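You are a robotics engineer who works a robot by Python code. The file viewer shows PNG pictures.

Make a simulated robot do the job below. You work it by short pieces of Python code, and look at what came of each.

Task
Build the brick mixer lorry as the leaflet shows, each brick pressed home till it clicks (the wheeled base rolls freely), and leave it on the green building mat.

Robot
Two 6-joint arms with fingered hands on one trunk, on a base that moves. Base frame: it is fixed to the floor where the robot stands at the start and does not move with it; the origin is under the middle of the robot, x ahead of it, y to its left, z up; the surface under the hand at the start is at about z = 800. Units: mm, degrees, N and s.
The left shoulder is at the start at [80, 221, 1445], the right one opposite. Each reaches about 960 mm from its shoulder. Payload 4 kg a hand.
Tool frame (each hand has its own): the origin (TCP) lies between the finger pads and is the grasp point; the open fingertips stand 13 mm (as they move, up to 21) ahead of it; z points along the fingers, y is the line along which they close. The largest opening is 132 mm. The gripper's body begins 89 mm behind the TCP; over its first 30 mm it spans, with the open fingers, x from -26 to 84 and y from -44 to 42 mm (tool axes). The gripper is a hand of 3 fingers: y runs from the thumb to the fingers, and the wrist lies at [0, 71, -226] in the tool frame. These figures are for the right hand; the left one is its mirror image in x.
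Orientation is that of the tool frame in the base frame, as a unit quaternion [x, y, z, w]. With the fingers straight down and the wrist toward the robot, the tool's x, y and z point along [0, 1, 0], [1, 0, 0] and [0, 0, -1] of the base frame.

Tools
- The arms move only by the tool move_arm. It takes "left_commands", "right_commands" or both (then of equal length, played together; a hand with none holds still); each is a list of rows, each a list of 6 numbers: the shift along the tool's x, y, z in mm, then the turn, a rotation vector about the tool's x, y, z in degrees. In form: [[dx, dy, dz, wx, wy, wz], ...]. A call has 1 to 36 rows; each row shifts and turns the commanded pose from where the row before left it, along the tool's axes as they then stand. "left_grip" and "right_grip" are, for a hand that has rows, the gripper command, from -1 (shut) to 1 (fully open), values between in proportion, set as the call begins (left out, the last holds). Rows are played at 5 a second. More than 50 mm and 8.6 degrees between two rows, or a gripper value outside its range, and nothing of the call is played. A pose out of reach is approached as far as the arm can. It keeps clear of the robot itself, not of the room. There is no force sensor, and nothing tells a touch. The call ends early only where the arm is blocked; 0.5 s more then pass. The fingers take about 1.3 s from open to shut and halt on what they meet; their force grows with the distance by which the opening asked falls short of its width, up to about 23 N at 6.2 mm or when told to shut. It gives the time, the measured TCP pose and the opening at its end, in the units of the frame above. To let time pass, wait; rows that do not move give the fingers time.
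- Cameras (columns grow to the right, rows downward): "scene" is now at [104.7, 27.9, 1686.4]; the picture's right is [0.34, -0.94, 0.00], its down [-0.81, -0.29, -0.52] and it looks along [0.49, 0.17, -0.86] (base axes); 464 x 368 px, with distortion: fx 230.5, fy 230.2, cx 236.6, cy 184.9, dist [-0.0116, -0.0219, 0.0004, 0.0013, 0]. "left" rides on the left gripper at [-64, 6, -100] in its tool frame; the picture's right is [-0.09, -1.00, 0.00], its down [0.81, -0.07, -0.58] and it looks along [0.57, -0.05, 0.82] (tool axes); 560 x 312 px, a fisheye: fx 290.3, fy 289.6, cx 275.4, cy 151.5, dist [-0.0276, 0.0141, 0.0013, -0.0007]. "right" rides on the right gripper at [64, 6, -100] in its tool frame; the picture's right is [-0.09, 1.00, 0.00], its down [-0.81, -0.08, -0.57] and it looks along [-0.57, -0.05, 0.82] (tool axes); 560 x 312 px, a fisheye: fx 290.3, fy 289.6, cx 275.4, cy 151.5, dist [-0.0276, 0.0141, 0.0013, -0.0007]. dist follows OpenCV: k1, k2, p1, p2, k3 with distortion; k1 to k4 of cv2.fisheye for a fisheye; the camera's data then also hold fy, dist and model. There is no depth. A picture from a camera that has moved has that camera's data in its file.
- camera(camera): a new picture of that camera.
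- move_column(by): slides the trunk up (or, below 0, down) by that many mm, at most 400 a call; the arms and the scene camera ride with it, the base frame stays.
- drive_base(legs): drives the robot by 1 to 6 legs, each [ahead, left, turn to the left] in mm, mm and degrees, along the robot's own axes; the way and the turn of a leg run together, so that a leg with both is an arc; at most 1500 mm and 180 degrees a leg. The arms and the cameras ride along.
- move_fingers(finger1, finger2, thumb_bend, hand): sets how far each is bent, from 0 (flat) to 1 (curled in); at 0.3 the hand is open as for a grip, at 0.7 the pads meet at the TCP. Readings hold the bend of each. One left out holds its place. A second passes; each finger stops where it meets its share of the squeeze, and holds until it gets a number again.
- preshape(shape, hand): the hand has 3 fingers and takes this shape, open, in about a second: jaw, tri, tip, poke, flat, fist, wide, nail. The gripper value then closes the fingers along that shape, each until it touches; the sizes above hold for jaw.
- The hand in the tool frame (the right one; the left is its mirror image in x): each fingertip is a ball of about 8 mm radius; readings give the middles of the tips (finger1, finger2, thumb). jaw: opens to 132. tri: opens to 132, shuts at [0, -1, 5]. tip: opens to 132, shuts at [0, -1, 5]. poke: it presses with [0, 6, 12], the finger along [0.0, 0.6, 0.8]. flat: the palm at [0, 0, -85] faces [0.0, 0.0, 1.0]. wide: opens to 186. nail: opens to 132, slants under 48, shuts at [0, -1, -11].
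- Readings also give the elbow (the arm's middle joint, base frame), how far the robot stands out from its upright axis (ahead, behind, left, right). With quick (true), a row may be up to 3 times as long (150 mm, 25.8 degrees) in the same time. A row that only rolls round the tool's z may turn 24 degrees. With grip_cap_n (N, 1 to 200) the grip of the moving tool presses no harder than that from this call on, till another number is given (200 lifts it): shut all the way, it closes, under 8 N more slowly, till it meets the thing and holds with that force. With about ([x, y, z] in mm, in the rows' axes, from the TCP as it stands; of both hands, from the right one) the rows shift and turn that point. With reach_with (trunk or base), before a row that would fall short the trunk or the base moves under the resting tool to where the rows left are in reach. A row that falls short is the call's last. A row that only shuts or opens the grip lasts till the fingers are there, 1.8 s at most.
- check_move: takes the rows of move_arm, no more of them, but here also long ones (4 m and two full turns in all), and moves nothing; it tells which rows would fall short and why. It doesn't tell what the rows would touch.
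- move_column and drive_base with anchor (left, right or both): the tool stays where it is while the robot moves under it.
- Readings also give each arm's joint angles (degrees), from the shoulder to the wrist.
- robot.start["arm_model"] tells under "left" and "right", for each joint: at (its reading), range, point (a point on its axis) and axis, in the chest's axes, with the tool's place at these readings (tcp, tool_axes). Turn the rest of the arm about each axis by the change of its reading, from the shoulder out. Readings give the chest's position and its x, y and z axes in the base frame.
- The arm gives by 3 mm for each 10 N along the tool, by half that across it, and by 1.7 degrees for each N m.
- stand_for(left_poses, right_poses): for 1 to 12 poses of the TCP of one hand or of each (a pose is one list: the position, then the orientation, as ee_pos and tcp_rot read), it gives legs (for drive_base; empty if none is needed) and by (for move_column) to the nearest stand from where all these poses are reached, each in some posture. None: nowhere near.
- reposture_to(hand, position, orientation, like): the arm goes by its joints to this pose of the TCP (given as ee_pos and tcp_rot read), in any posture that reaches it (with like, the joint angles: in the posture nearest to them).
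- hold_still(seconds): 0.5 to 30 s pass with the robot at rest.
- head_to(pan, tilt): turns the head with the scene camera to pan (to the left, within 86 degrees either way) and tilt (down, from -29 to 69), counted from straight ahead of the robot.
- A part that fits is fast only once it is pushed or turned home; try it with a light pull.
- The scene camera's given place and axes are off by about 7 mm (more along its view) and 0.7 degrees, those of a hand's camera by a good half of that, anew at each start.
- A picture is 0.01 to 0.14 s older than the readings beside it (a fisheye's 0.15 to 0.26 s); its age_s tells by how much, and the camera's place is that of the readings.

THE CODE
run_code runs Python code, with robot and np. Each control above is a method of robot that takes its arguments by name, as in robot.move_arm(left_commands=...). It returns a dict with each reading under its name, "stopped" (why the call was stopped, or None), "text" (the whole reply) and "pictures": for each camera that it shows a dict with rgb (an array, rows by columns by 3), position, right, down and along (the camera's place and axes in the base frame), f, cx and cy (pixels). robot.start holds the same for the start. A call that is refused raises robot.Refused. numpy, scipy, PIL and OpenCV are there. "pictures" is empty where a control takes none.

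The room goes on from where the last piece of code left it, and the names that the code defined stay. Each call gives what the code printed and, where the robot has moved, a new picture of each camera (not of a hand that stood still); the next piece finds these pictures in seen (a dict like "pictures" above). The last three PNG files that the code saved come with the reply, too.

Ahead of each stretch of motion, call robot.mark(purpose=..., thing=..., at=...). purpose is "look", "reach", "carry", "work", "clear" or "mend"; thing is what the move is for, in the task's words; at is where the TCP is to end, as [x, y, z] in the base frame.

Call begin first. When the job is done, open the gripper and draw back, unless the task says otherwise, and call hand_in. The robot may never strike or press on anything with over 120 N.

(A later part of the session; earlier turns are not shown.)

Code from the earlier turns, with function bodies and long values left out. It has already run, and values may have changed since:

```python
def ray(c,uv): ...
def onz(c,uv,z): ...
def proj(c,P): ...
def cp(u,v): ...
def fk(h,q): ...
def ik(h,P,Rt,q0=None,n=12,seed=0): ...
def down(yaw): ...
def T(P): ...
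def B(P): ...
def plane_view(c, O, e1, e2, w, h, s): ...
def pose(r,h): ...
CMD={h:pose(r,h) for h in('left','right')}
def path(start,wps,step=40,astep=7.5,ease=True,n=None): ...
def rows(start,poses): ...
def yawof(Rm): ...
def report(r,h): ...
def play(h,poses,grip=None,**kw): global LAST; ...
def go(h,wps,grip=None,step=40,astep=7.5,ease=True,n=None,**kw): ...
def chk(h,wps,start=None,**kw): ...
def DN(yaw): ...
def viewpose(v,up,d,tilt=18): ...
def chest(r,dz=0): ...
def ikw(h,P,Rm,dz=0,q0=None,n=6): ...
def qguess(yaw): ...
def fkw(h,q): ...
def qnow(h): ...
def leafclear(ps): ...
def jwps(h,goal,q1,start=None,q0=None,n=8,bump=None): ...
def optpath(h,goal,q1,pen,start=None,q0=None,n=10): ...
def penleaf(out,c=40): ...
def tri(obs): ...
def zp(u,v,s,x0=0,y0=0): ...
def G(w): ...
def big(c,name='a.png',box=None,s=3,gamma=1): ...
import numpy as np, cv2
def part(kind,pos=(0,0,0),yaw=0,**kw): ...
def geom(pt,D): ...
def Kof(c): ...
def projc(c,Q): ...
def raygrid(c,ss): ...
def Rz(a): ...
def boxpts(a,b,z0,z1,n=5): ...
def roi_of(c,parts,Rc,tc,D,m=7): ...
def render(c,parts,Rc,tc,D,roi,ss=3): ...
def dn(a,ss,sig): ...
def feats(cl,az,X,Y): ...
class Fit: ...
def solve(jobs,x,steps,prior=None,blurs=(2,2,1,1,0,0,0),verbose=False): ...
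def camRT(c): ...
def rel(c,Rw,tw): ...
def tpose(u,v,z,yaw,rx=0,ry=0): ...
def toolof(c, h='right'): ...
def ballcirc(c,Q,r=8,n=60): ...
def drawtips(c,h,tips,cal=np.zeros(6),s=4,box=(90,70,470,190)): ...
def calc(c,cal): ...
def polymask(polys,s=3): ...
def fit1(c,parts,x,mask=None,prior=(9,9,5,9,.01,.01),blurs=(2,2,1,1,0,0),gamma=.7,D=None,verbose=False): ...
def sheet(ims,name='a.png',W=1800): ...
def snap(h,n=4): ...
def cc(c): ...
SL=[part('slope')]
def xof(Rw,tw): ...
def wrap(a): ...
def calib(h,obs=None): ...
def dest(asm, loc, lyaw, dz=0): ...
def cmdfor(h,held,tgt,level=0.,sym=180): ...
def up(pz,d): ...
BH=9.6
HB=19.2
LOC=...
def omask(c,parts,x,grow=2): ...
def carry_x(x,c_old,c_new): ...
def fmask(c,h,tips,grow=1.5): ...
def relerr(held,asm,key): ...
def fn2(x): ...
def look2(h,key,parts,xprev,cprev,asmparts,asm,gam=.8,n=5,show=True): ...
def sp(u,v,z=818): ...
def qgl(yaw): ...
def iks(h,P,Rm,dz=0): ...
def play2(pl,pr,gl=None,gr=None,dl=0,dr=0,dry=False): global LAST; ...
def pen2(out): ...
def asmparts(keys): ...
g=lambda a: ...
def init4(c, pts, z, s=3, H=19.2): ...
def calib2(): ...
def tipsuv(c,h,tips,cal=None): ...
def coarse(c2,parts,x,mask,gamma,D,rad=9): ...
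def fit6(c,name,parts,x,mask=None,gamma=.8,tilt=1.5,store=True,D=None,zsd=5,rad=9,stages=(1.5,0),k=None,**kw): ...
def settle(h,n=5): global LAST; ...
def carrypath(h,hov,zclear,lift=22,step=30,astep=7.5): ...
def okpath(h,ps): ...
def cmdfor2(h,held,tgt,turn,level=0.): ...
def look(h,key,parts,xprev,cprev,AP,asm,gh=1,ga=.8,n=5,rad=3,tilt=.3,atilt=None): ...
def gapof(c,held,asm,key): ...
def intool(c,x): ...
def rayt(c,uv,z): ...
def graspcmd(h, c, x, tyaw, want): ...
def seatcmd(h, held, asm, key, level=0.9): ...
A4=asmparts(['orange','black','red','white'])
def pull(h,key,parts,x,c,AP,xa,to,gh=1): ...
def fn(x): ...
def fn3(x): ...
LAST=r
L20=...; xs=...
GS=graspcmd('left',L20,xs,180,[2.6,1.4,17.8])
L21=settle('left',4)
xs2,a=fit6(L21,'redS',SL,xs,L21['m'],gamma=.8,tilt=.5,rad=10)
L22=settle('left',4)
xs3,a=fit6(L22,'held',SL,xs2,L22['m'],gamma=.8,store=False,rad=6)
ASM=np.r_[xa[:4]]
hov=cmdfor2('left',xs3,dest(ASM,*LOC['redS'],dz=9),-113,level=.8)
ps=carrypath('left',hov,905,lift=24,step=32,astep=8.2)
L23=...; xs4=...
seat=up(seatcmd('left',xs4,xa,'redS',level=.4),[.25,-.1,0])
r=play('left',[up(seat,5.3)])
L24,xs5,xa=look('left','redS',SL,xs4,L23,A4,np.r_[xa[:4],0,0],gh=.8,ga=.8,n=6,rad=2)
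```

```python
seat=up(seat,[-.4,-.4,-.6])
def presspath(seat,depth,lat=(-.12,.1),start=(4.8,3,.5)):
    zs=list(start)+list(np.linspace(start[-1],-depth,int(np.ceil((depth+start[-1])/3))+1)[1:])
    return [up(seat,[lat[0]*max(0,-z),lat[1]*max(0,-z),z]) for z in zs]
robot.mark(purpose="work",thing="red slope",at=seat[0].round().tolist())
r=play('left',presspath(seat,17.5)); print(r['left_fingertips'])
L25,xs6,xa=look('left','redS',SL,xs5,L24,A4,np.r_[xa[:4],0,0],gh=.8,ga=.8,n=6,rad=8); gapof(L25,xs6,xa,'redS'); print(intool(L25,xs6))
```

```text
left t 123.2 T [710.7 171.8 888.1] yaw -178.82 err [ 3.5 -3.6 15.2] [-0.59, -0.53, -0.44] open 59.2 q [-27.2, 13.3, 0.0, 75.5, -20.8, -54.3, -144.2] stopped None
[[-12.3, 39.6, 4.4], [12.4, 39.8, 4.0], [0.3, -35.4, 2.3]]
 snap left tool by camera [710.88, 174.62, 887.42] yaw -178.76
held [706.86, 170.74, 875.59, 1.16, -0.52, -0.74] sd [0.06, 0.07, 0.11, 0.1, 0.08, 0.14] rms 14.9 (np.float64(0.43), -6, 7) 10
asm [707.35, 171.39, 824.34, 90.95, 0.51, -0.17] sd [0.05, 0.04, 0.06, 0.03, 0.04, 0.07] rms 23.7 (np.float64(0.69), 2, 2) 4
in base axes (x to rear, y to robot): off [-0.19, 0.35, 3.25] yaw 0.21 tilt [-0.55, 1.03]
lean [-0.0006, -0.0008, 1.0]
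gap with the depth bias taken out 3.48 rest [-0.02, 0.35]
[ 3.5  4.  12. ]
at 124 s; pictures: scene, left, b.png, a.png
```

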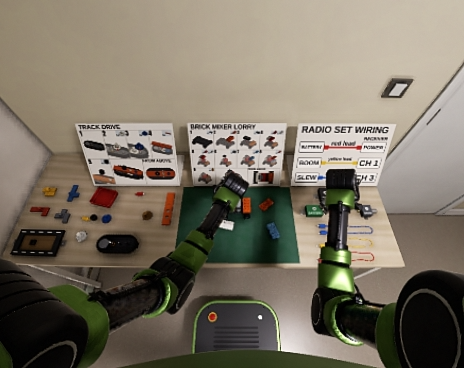

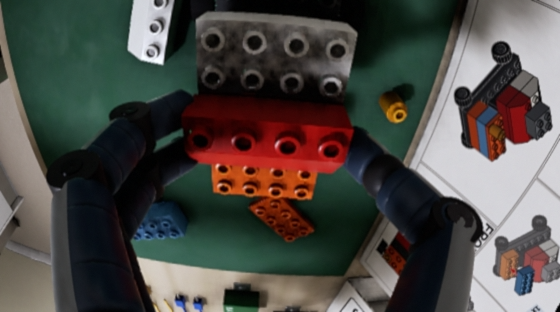

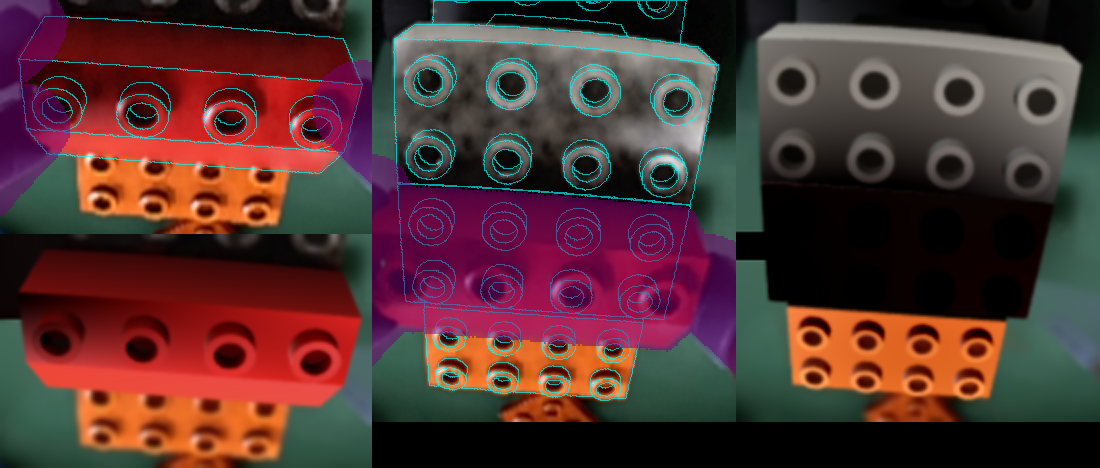

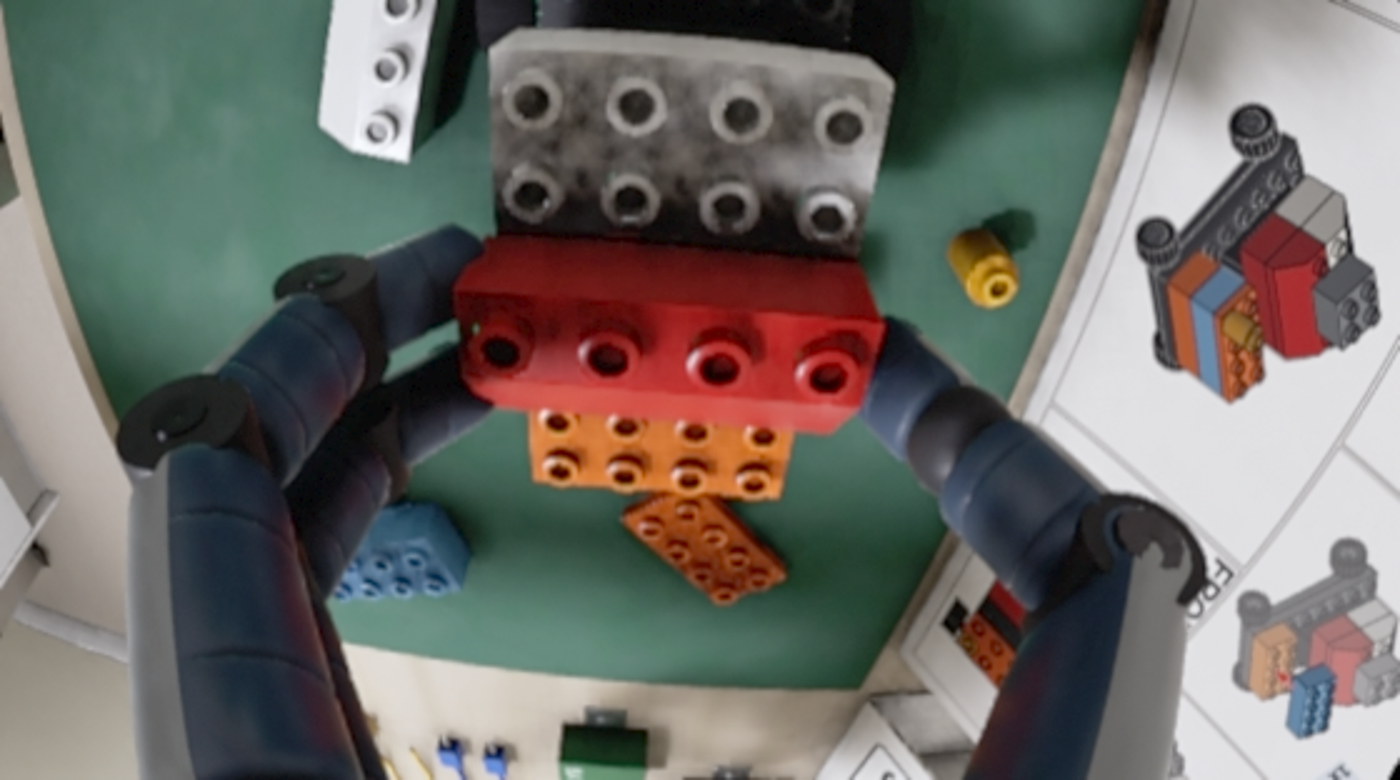

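```python
r=go('left',[up(seat,[-3.5,2.5,-24.5])],step=2.5,ease=False); print(r['left_fingertips'])
L26,xs7,xa=look('left','redS',SL,xs6,L25,A4,np.r_[xa[:4],0,0],gh=.8,ga=.8,n=6,rad=8); gapof(L26,xs7,xa,'redS'); print(intool(L26,xs7))
```

```text
left t 124.9 T [710.  173.5 878.8] yaw -178.66 err [ 4.2 -2.7 12.9] [-0.6, -0.69, -0.28] open 58.9 q [-27.2, 13.0, 0.0, 74.2, -21.5, -52.8, -143.3] stopped None
[[-12.3, 39.6, 4.4], [13.2, 38.8, 4.3], [-0.1, -35.0, 1.0]]
 snap left tool by camera [708.56, 176.78, 871.3] yaw -178.75
held [707.28, 172.44, 865.28, 1.51, 1.84, -1.37] sd [0.13, 0.1, 0.14, 0.22, 0.14, 0.27] rms 19.4 (np.float64(0.14), 7, 8) 14
asm [706.06, 174.27, 824.06, 90.41, 0.58, -0.25] sd [0.04, 0.03, 0.05, 0.02, 0.03, 0.06] rms 24.2 (np.float64(0.61), -3, -6) 4
in base axes (x to rear, y to robot): off [-1.42, -1.38, -6.77] yaw 1.09 tilt [-1.13, -1.26]
lean [0.0016, -0.0004, 1.0]
gap with the depth bias taken out -5.05 rest [0.0, -1.31]
[4.2 1.3 6.1]
at 125 s; pictures: scene, left, b.png, a.png
```

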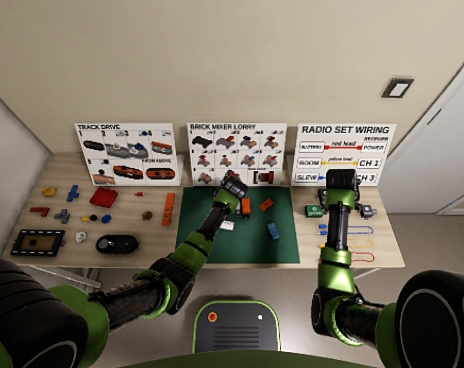

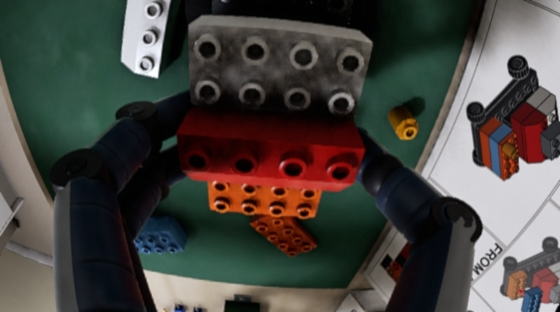

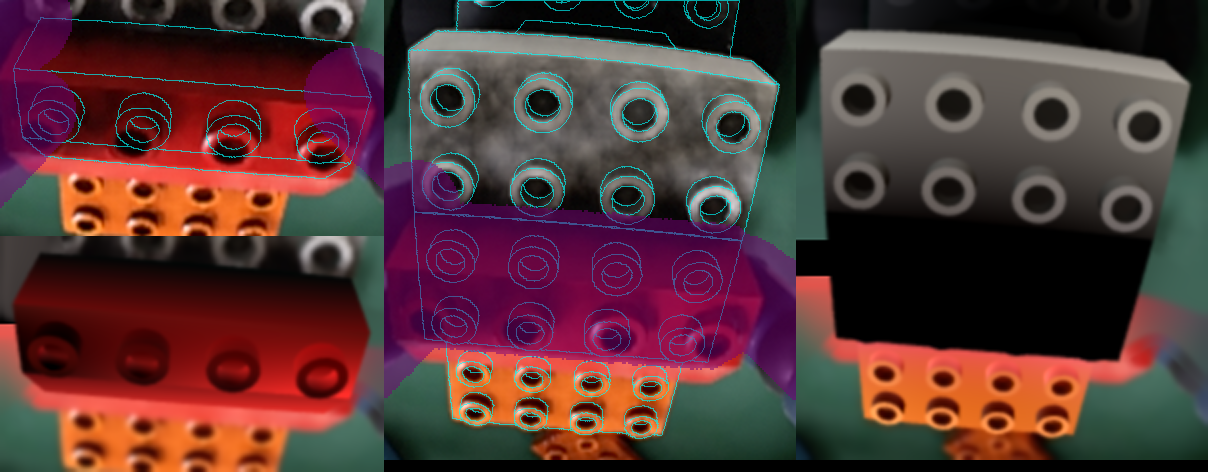

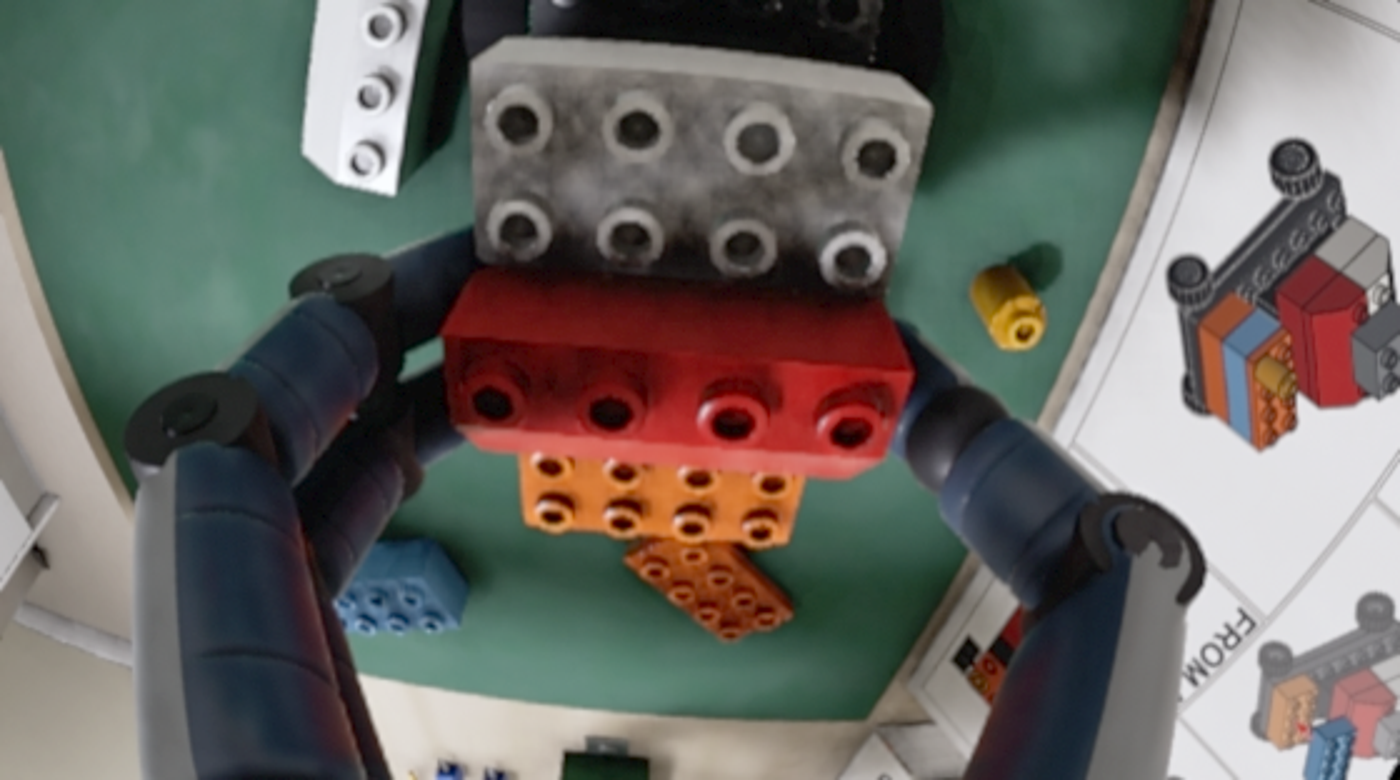

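```python
def onasm(c,key,parts,AP,asm,dz,gh=.8,ga=.8,rad=9,name='b.png'):
    xa,b=fit6(c,'asm',AP,np.r_[asm[:4],0,0],c['m']|omask(c,parts,np.r_[dest(asm,*LOC[key],dz=dz),0,0],6),gamma=ga,tilt=.3,store=False,rad=rad)
    Ra,ta=tpose(*xa); x0=xof(Ra@Rz(LOC[key][1]),ta+Ra@(np.array(LOC[key][0])+[0,0,dz]))
    x,a=fit6(c,'part',parts,x0,c['m'],gamma=gh,store=False,rad=6); relerr(x,xa,key); gapof(c,x,xa,key); print('in tool',intool(c,x)); sheet([a,b],name); return x,xa
xs7,xa=onasm(L26,'redS',SL,A4,xa,2)
```

```text
asm [705.97, 174.25, 824.08, 90.4, 0.56, -0.15] sd [0.05, 0.04, 0.05, 0.03, 0.04, 0.07] rms 24.6 (np.float64(0.72), -1, 1) 3
part [705.33, 174.02, 872.77, 0.0, -0.01, 0.33] sd [0.06, 0.07, 0.08, 0.12, 0.07, 0.12] rms 14.7 (np.float64(0.65), -1, -4) 8
in base axes (x to rear, y to robot): off [0.26, 0.51, 0.68] yaw -0.40 tilt [0.48, 0.57]
gap with the depth bias taken out 0.39 rest [-0.0, 0.5]
in tool [ 2.7  3.3 -1.4]
at 125 s; pictures: b.png
```

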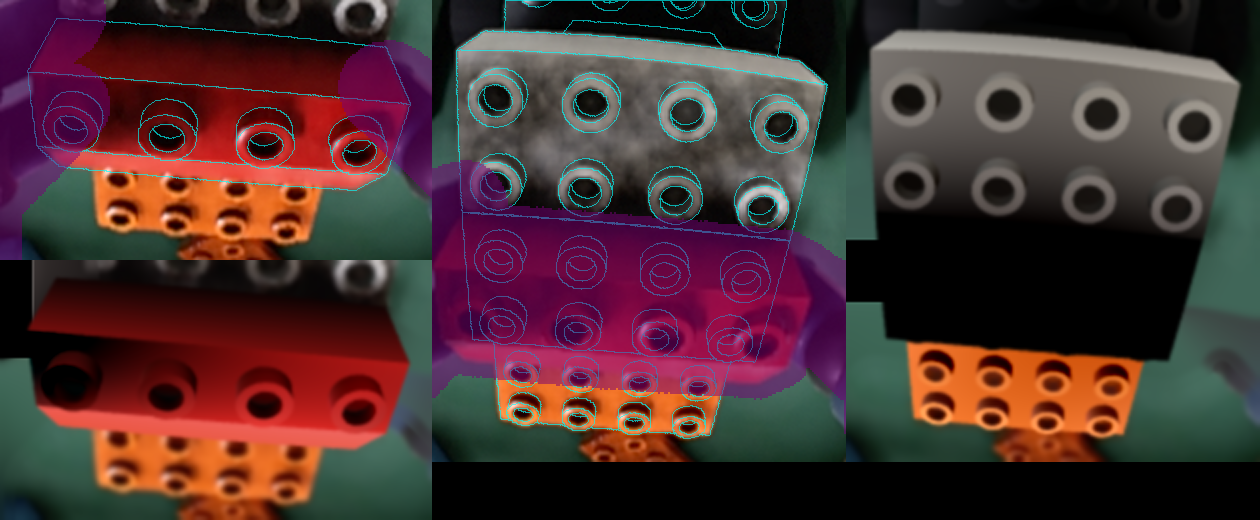

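```python
robot.mark(purpose="mend",thing="red slope",at=up(seat,5)[0].round().tolist())
r=play('left',[up(seat,[-1.8,2.5,-19])])
r=play('left',[CMD['left']],grip=G(76))
top=(seat[0]+B([-2,2.5,5.5]),DN(180.9))
r=go('left',[top],step=12,ease=False)
L27=settle('left',7); xs8,xa=onasm(L27,'redS',SL,A4,xa,.3); big(L27,gamma=.6)
```

```text
left t 126.0 T [709.7 175.2 872.9] yaw -178.82 err [ 2.2 -1.   1.5] [-0.24, -0.23, -0.45] open 56.1 q [-27.2, 12.9, 0.0, 73.8, -21.5, -52.8, -143.2] stopped None
left t 127.3 T [706.9 175.2 872.5] yaw -178.82 err [-0.7 -1.1  1.1] [-0.15, -0.15, -0.45] open 76.2 q [-27.2, 12.8, 0.0, 73.7, -21.5, -52.7, -143.2] stopped None
left t 128.3 T [706.2 176.2 896.6] yaw -179.23 err [-1.1 -0.   0.7] [0.1, 0.24, -0.13] open 76.4 q [-27.8, 11.8, 0.0, 79.0, -21.6, -56.4, -145.0] stopped None
 snap left tool by camera [706.63, 178.63, 896.8] yaw -179.29
asm [706.75, 175.7, 825.04, 90.42, 0.45, -0.37] sd [0.06, 0.05, 0.08, 0.03, 0.05, 0.09] rms 27.8 (np.float64(0.7), 1, -2) 5
part [706.45, 174.7, 872.49, 0.55, -0.11, -0.28] sd [0.04, 0.06, 0.08, 0.08, 0.09, 0.12] rms 16.6 (np.float64(0.53), 0, 0) 6
in base axes (x to rear, y to robot): off [-0.63, -0.0, -0.55] yaw 0.14 tilt [0.09, 0.56]
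gap with the depth bias taken out 0.35 rest [-0.04, 0.04]
in tool [ 3.9  0.1 24.3]
at 129 s; pictures: scene, left, b.png, a.png
```

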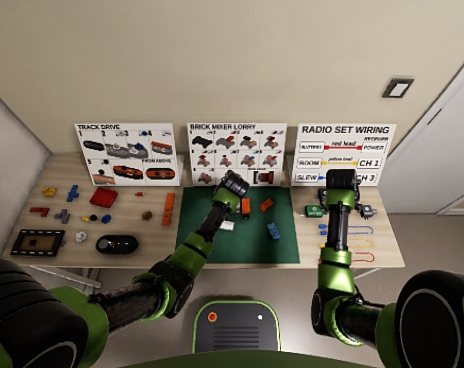

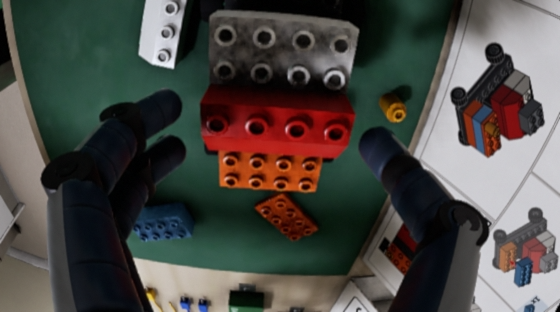

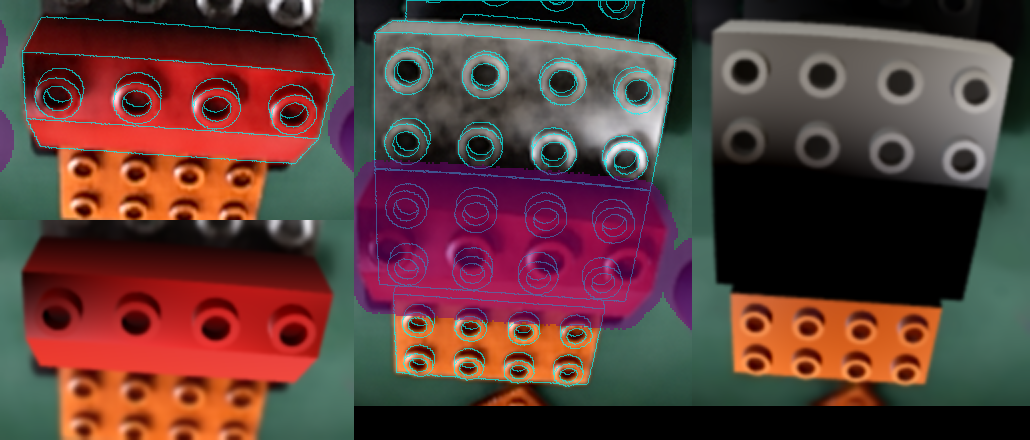

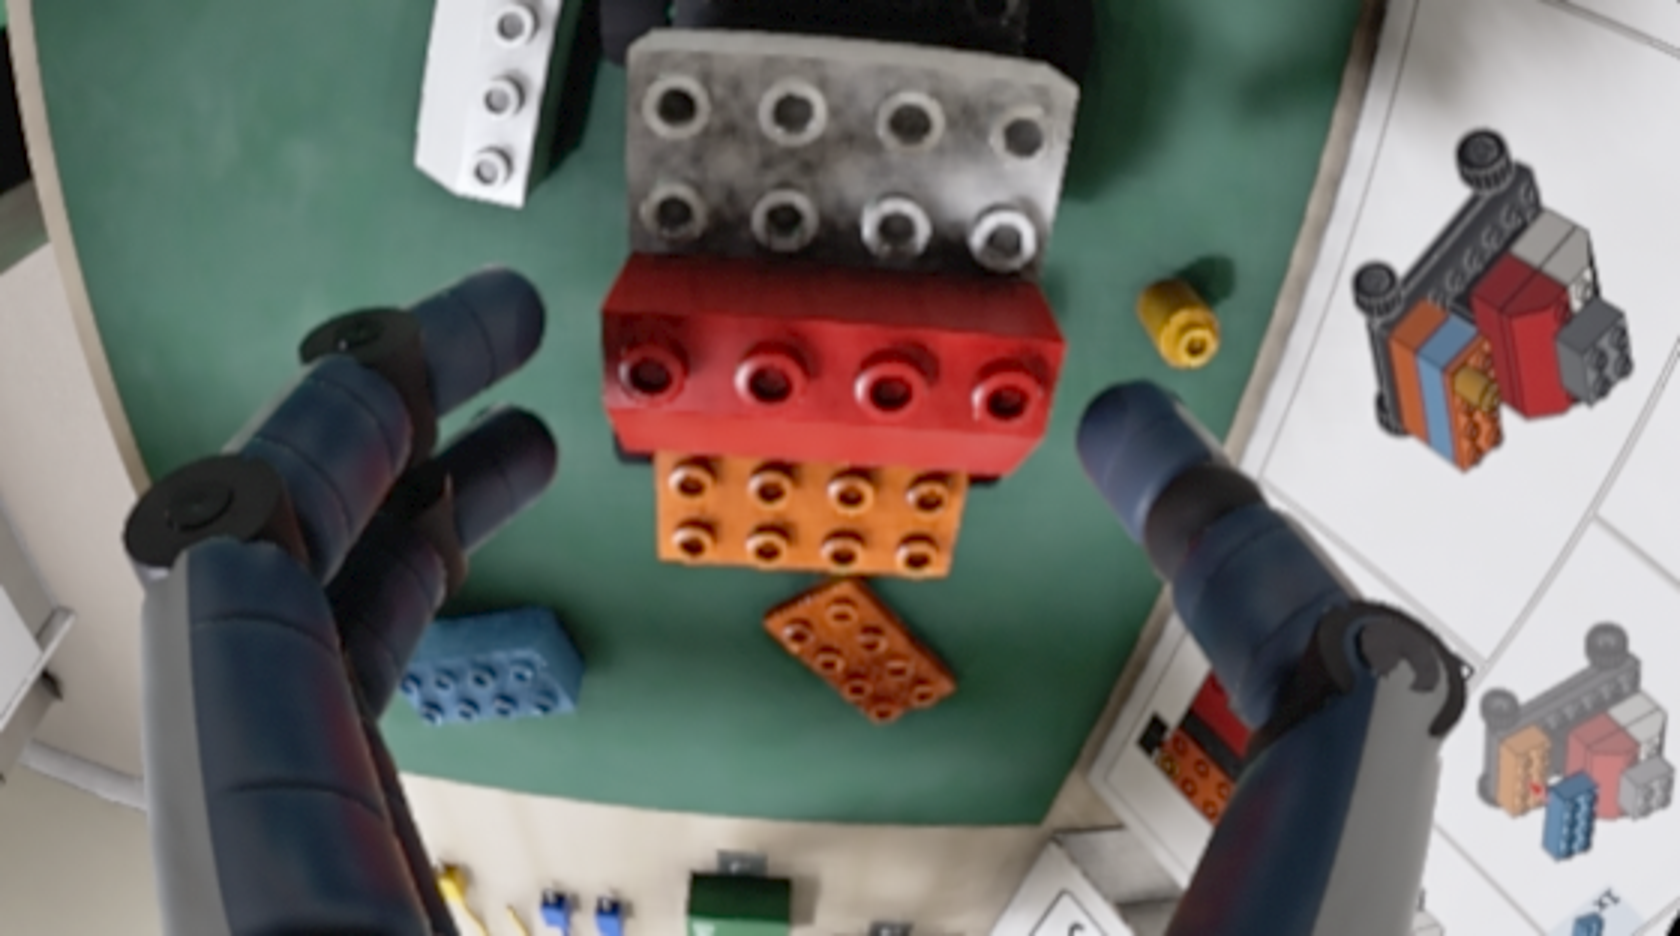

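```python
top=up(top,[.8,-.5,-2.5])
r=play('left',[top]); r=play('left',[top],grip=-1); print(r['left_fingertips'])
robot.mark(purpose="work",thing="red slope",at=top[0].round().tolist())
r=play('left',presspath(top,20,start=(0,))[1:]); print(r['left_fingertips'])
L28=settle('left',6); xs9,xa=onasm(L28,'redS',SL,A4,xa,0); print(LAST['chest axes'][2]); big(L28,gamma=.6)
```

```text
left t 129.4 T [706.6 175.3 893.9] yaw -179.23 err [-1.6 -0.4  0.5] [0.1, 0.24, -0.13] open 76.4 q [-27.8, 12.1, 0.0, 78.2, -21.7, -56.0, -144.8] stopped None
left t 130.8 T [708.  174.8 894. ] yaw -179.14 err [-0.1 -0.9  0.6] [0.03, 0.32, -0.04] open 55.8 q [-27.7, 12.2, 0.0, 78.2, -21.6, -56.1, -144.8] stopped None
[[-12.6, 38.0, 5.3], [12.5, 33.3, 4.9], [-0.3, -35.0, 2.7]]
left t 132.5 T [709.7 174.  891.9] yaw -179.23 err [ 4.  -3.7 18.5] [-0.53, 0.45, -0.13] open 56.4 q [-27.2, 13.1, 0.0, 76.3, -20.8, -55.1, -145.0] stopped None
[[-12.3, 39.1, 5.8], [12.5, 34.8, 3.7], [-0.1, -34.6, 3.3]]
 snap left tool by camera [709.91, 174.86, 892.69] yaw -179.14
asm [706.96, 173.53, 825.18, 90.16, 0.59, -0.35] sd [0.06, 0.05, 0.07, 0.03, 0.05, 0.08] rms 25.7 (np.float64(0.56), -1, 6) 3
part [706.24, 172.42, 873.0, 0.31, 0.31, -2.21] sd [0.07, 0.08, 0.12, 0.11, 0.08, 0.15] rms 16.2 (np.float64(0.46), -3, 0) 7
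in base axes (x to rear, y to robot): off [-0.62, 0.43, -0.17] yaw 0.17 tilt [-1.86, 0.28]
gap with the depth bias taken out 0.67 rest [-0.05, 0.45]
in tool [ 2.1  3.5 19.8]
[-0.0012, -0.0009, 1.0]
at 133 s; pictures: scene, left, b.png, a.png
```

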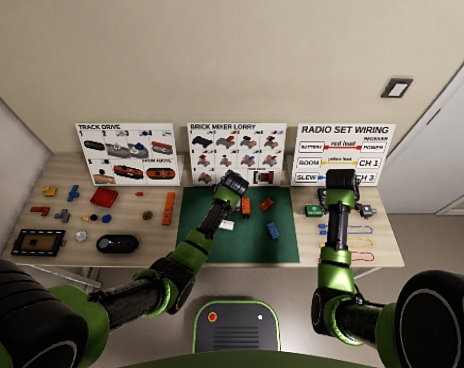

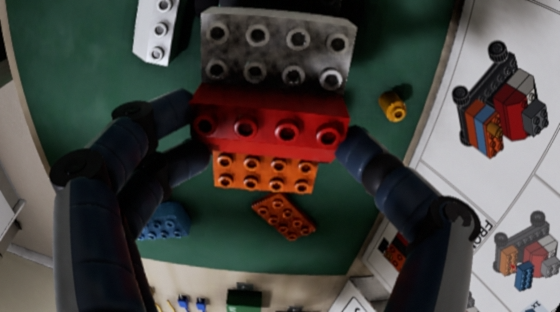

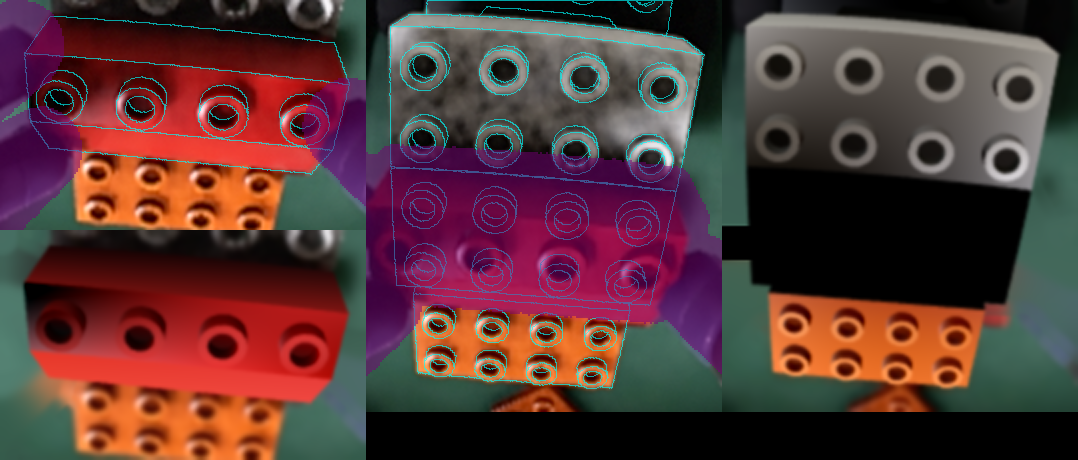

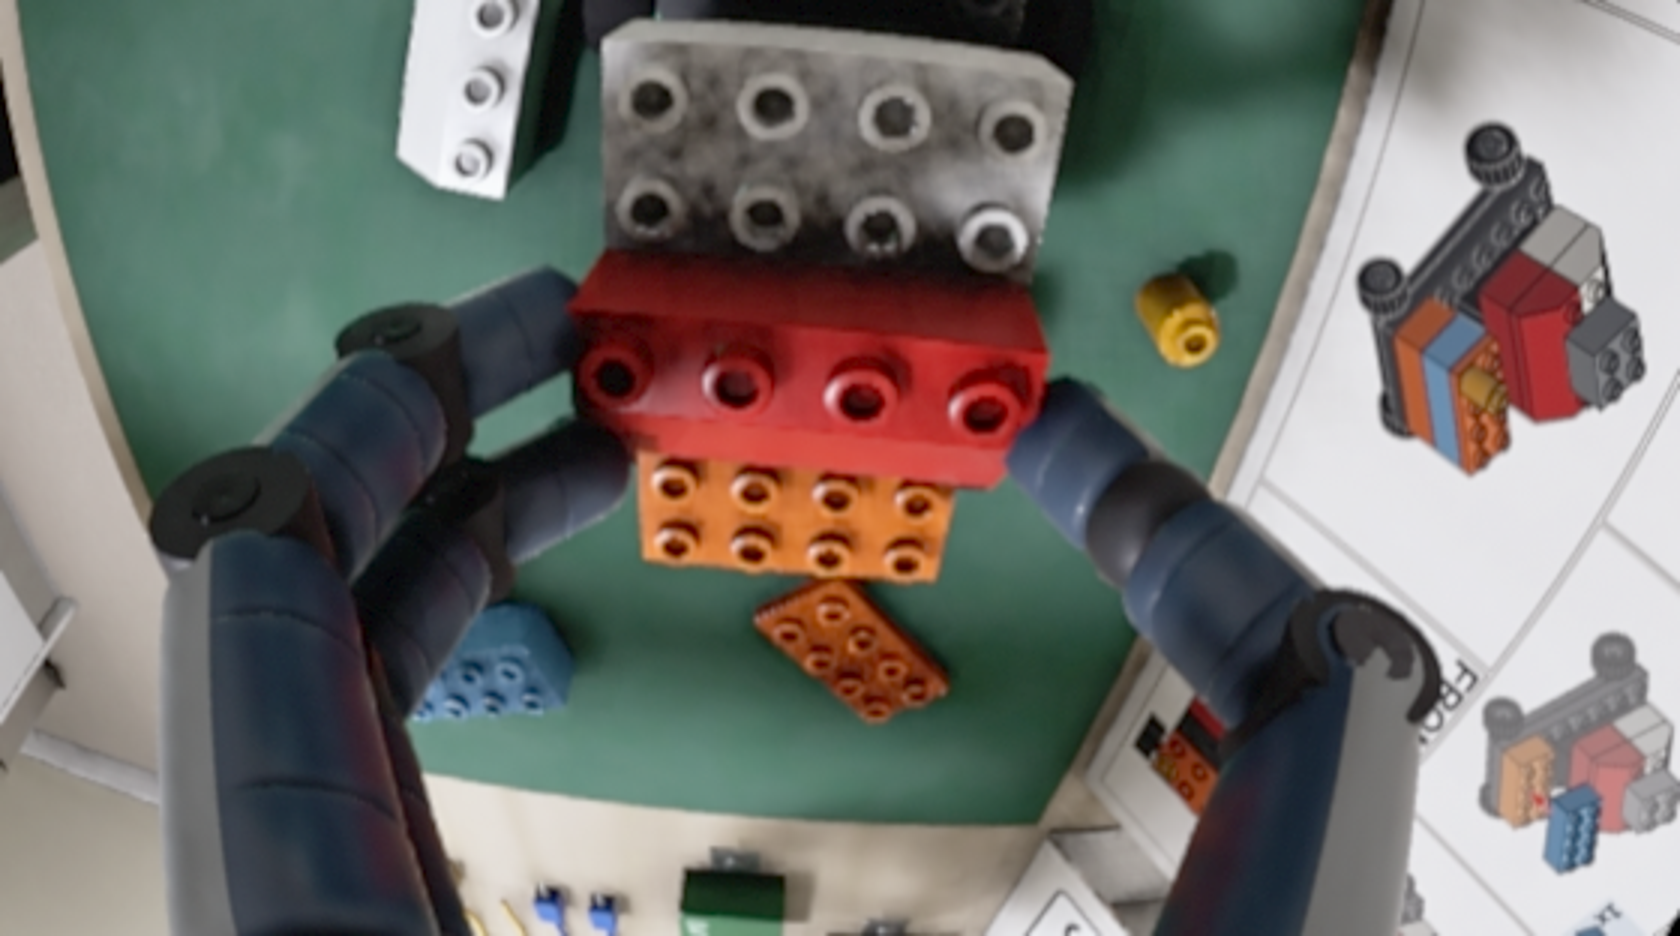

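```python
r=go('left',[up(top,2.5)],step=7,ease=False)
L29=settle('left',7)
xa29,b=fit6(L29,'asm',A4,np.r_[xa[:2],xa[2]+2,xa[3],0,0],L29['m']|omask(L29,SL,carry_x(xs9,L28,L29),6),gamma=.8,tilt=1.5,store=False)
xs10,a=fit6(L29,'part',SL,carry_x(xs9,L28,L29),L29['m'],gamma=.8,store=False,rad=7); relerr(xs10,xa29,'redS'); gapof(L29,xs10,xa29,'redS'); sheet([a,b],'b.png'); big(L29,gamma=.6)
```

```text
left t 134.1 T [708.9 175.6 893.8] yaw -179.07 err [ 0.7 -0.1 -2.1] [-0.12, 0.5, 0.03] open 55.8 q [-27.6, 12.4, 0.0, 78.0, -21.3, -56.3, -145.0] stopped None
 snap left tool by camera [708.18, 175.89, 894.29] yaw -179.25
asm [706.25, 174.94, 825.28, 89.88, 0.92, -1.38] sd [0.06, 0.05, 0.07, 0.03, 0.05, 0.09] rms 26.6 (np.float64(0.65), -4, -3) 5
part [704.58, 173.67, 873.25, -0.12, 0.65, -3.24] sd [0.06, 0.09, 0.13, 0.1, 0.09, 0.15] rms 16.7 (np.float64(0.49), -1, -2) 7
in base axes (x to rear, y to robot): off [-0.5, 0.51, 0.01] yaw 0.03 tilt [-1.86, 0.27]
gap with the depth bias taken out 0.71 rest [-0.03, 0.51]
at 135 s; pictures: scene, b.png, a.png
```

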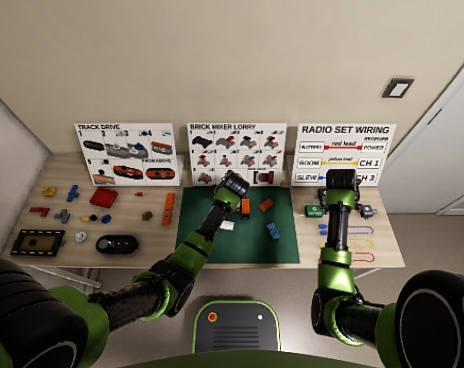

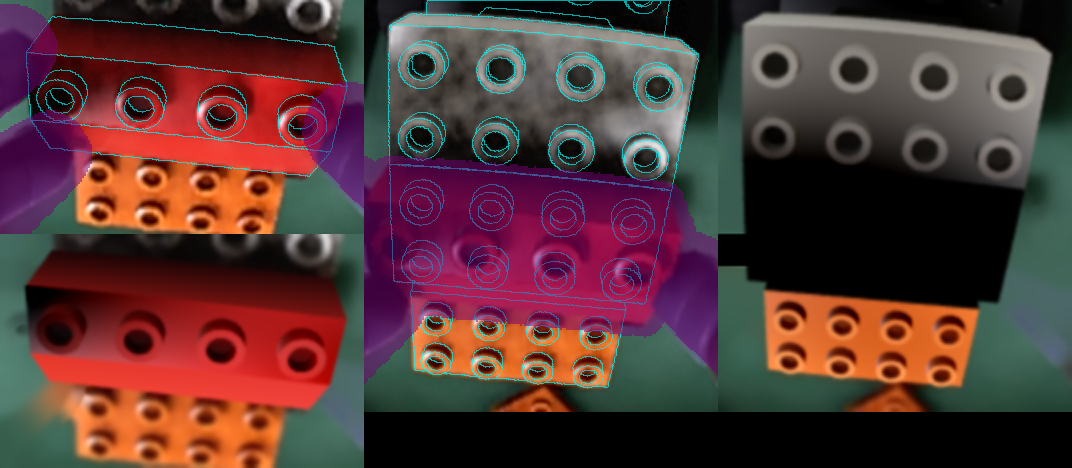

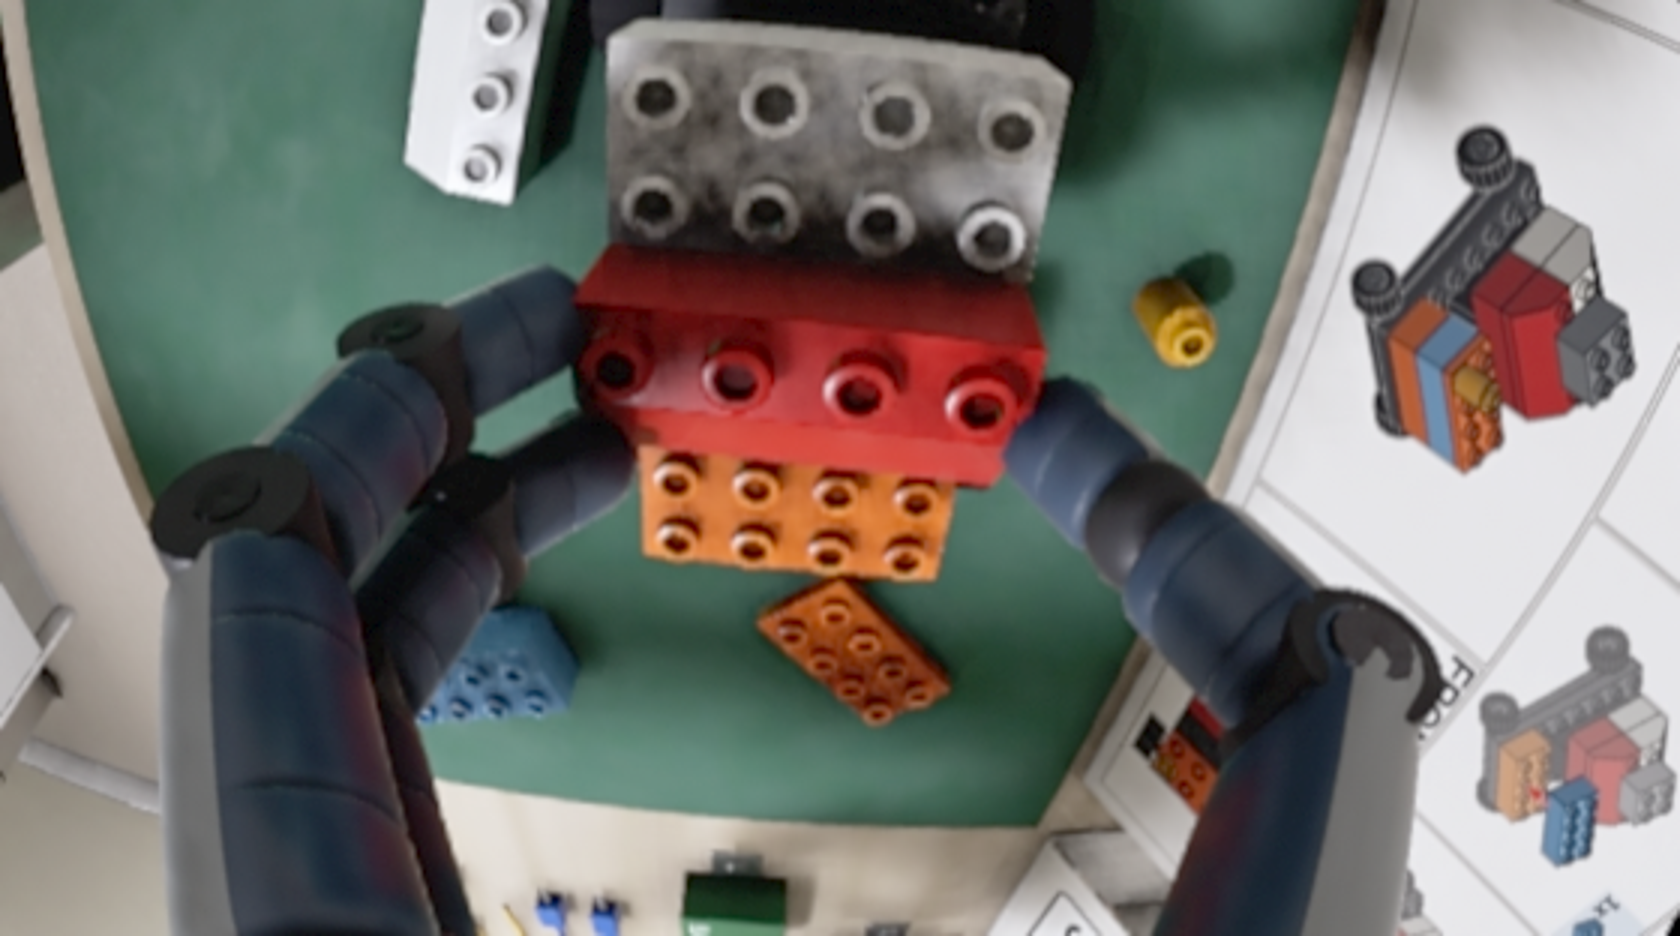

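```python
TH=rayt(L27,zp(1131,432,3),3.5); print('thumb',TH)
robot.mark(purpose="mend",thing="red brick and red slope",at=(top[0]+B([-30,0,12])).round().tolist())
r=play('left',[up(top,0)]); r=play('left',[CMD['left']],grip=G(76))
L30=settle('left',7); xs11,xa=onasm(L30,'redS',SL,A4,xa,.5)
Ra,ta=tpose(*xa[:4]); P,Rt=toolof(L30,'left')
pt=ta+Ra@np.array([5,-15,BH+3*HB+12.4]); touch=(CMD['left'][0]+pt-(P+Rt@TH),CMD['left'][1]); print(T(touch[0]),T(CMD['left'][0]))
```

```text
thumb [  1.1 -44.6   3.5]
left t 135.2 T [708.7 175.4 893.9] yaw -179.23 err [ 0.6 -0.3  0.5] [-0.14, 0.34, -0.13] open 55.8 q [-27.6, 12.4, 0.0, 77.9, -21.4, -55.9, -145.0] stopped None
left t 136.5 T [706.7 176.  892.4] yaw -179.39 err [-1.4  0.3 -1. ] [-0.06, 0.25, -0.29] open 77.0 q [-27.7, 12.2, 0.0, 77.7, -21.8, -55.6, -144.7] stopped None
 snap left tool by camera [708.48, 176.22, 891.88] yaw -179.30
asm [707.02, 177.17, 824.53, 89.78, 0.41, -0.36] sd [0.05, 0.04, 0.07, 0.03, 0.05, 0.08] rms 24.3 (np.float64(0.67), 0, -7) 6
part [706.17, 176.16, 872.44, 0.04, 0.1, -2.47] sd [0.05, 0.06, 0.08, 0.09, 0.09, 0.13] rms 17.0 (np.float64(0.38), -4, 0) 7
in base axes (x to rear, y to robot): off [-0.67, 0.56, -0.07] yaw 0.28 tilt [-2.12, 0.3]
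gap with the depth bias taken out 0.85 rest [-0.08, 0.59]
in tool [ 0.   2.3 19.4]
[677.1 182.1 909.3] [708.1 175.7 893.4]
at 137 s; pictures: scene, left, b.png
```

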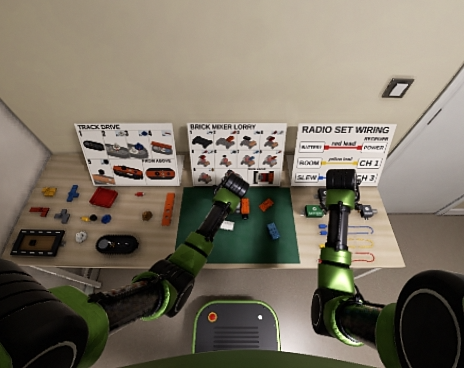

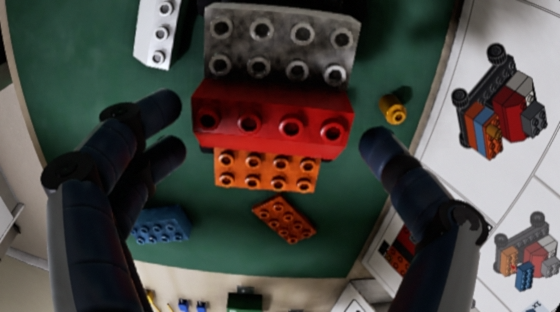

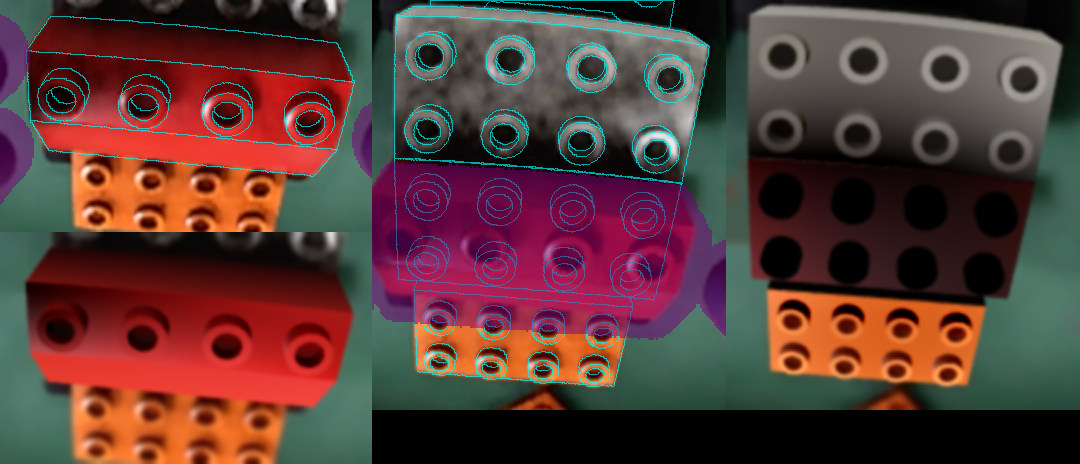

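```python
pt=ta+Ra@np.array([7,-9.5,BH+3*HB+12.9]); touch=(CMD['left'][0]+pt-(P+Rt@TH),CMD['left'][1]); c0=CMD['left']
ps=path(c0,[(np.r_[c0[0][:2],touch[0][2]+2],c0[1]),up(touch,[12,0,8]),up(touch,4)],step=14,ease=False)+presspath(touch,13,lat=(-.25,.1),start=(1,))
r=play('left',ps); print(r['left_fingertips'],r['chest axes'][2])
L31=settle('left',7); xs12,xa=onasm(L31,'redS',SL,A4,xa,.3); big(L31,gamma=.6)
```

```text
left t 139.7 T [672.5 184.  904.8] yaw -179.39 err [ 4.1 -1.4  8. ] [-0.03, -1.38, -0.29] open 75.8 q [-29.2, 5.6, 0.0, 87.8, -22.8, -58.0, -144.0] stopped None
[[-11.3, 45.7, 5.9], [11.5, 45.9, 5.4], [-0.1, -47.4, 3.1]] [0.001, -0.0005, 1.0]
 snap left tool by camera [672.36, 184.48, 905.49] yaw -179.33
asm [707.28, 175.38, 825.61, 89.85, 0.37, -0.41] sd [0.04, 0.04, 0.06, 0.03, 0.04, 0.06] rms 25.0 (np.float64(0.59), 0, 4) 6
part [703.74, 177.9, 877.82, -3.33, 0.8, 5.3] sd [0.08, 0.09, 0.14, 0.1, 0.14, 0.17] rms 19.7 (np.float64(0.57), 0, -1) 12
in base axes (x to rear, y to robot): off [2.86, 3.18, 4.22] yaw -3.20 tilt [5.71, -0.42]
gap with the depth bias taken out -0.85 rest [-0.48, 1.27]
in tool [  6.8 -30.6  28.5]
at 140 s; pictures: scene, left, b.png, a.png
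```

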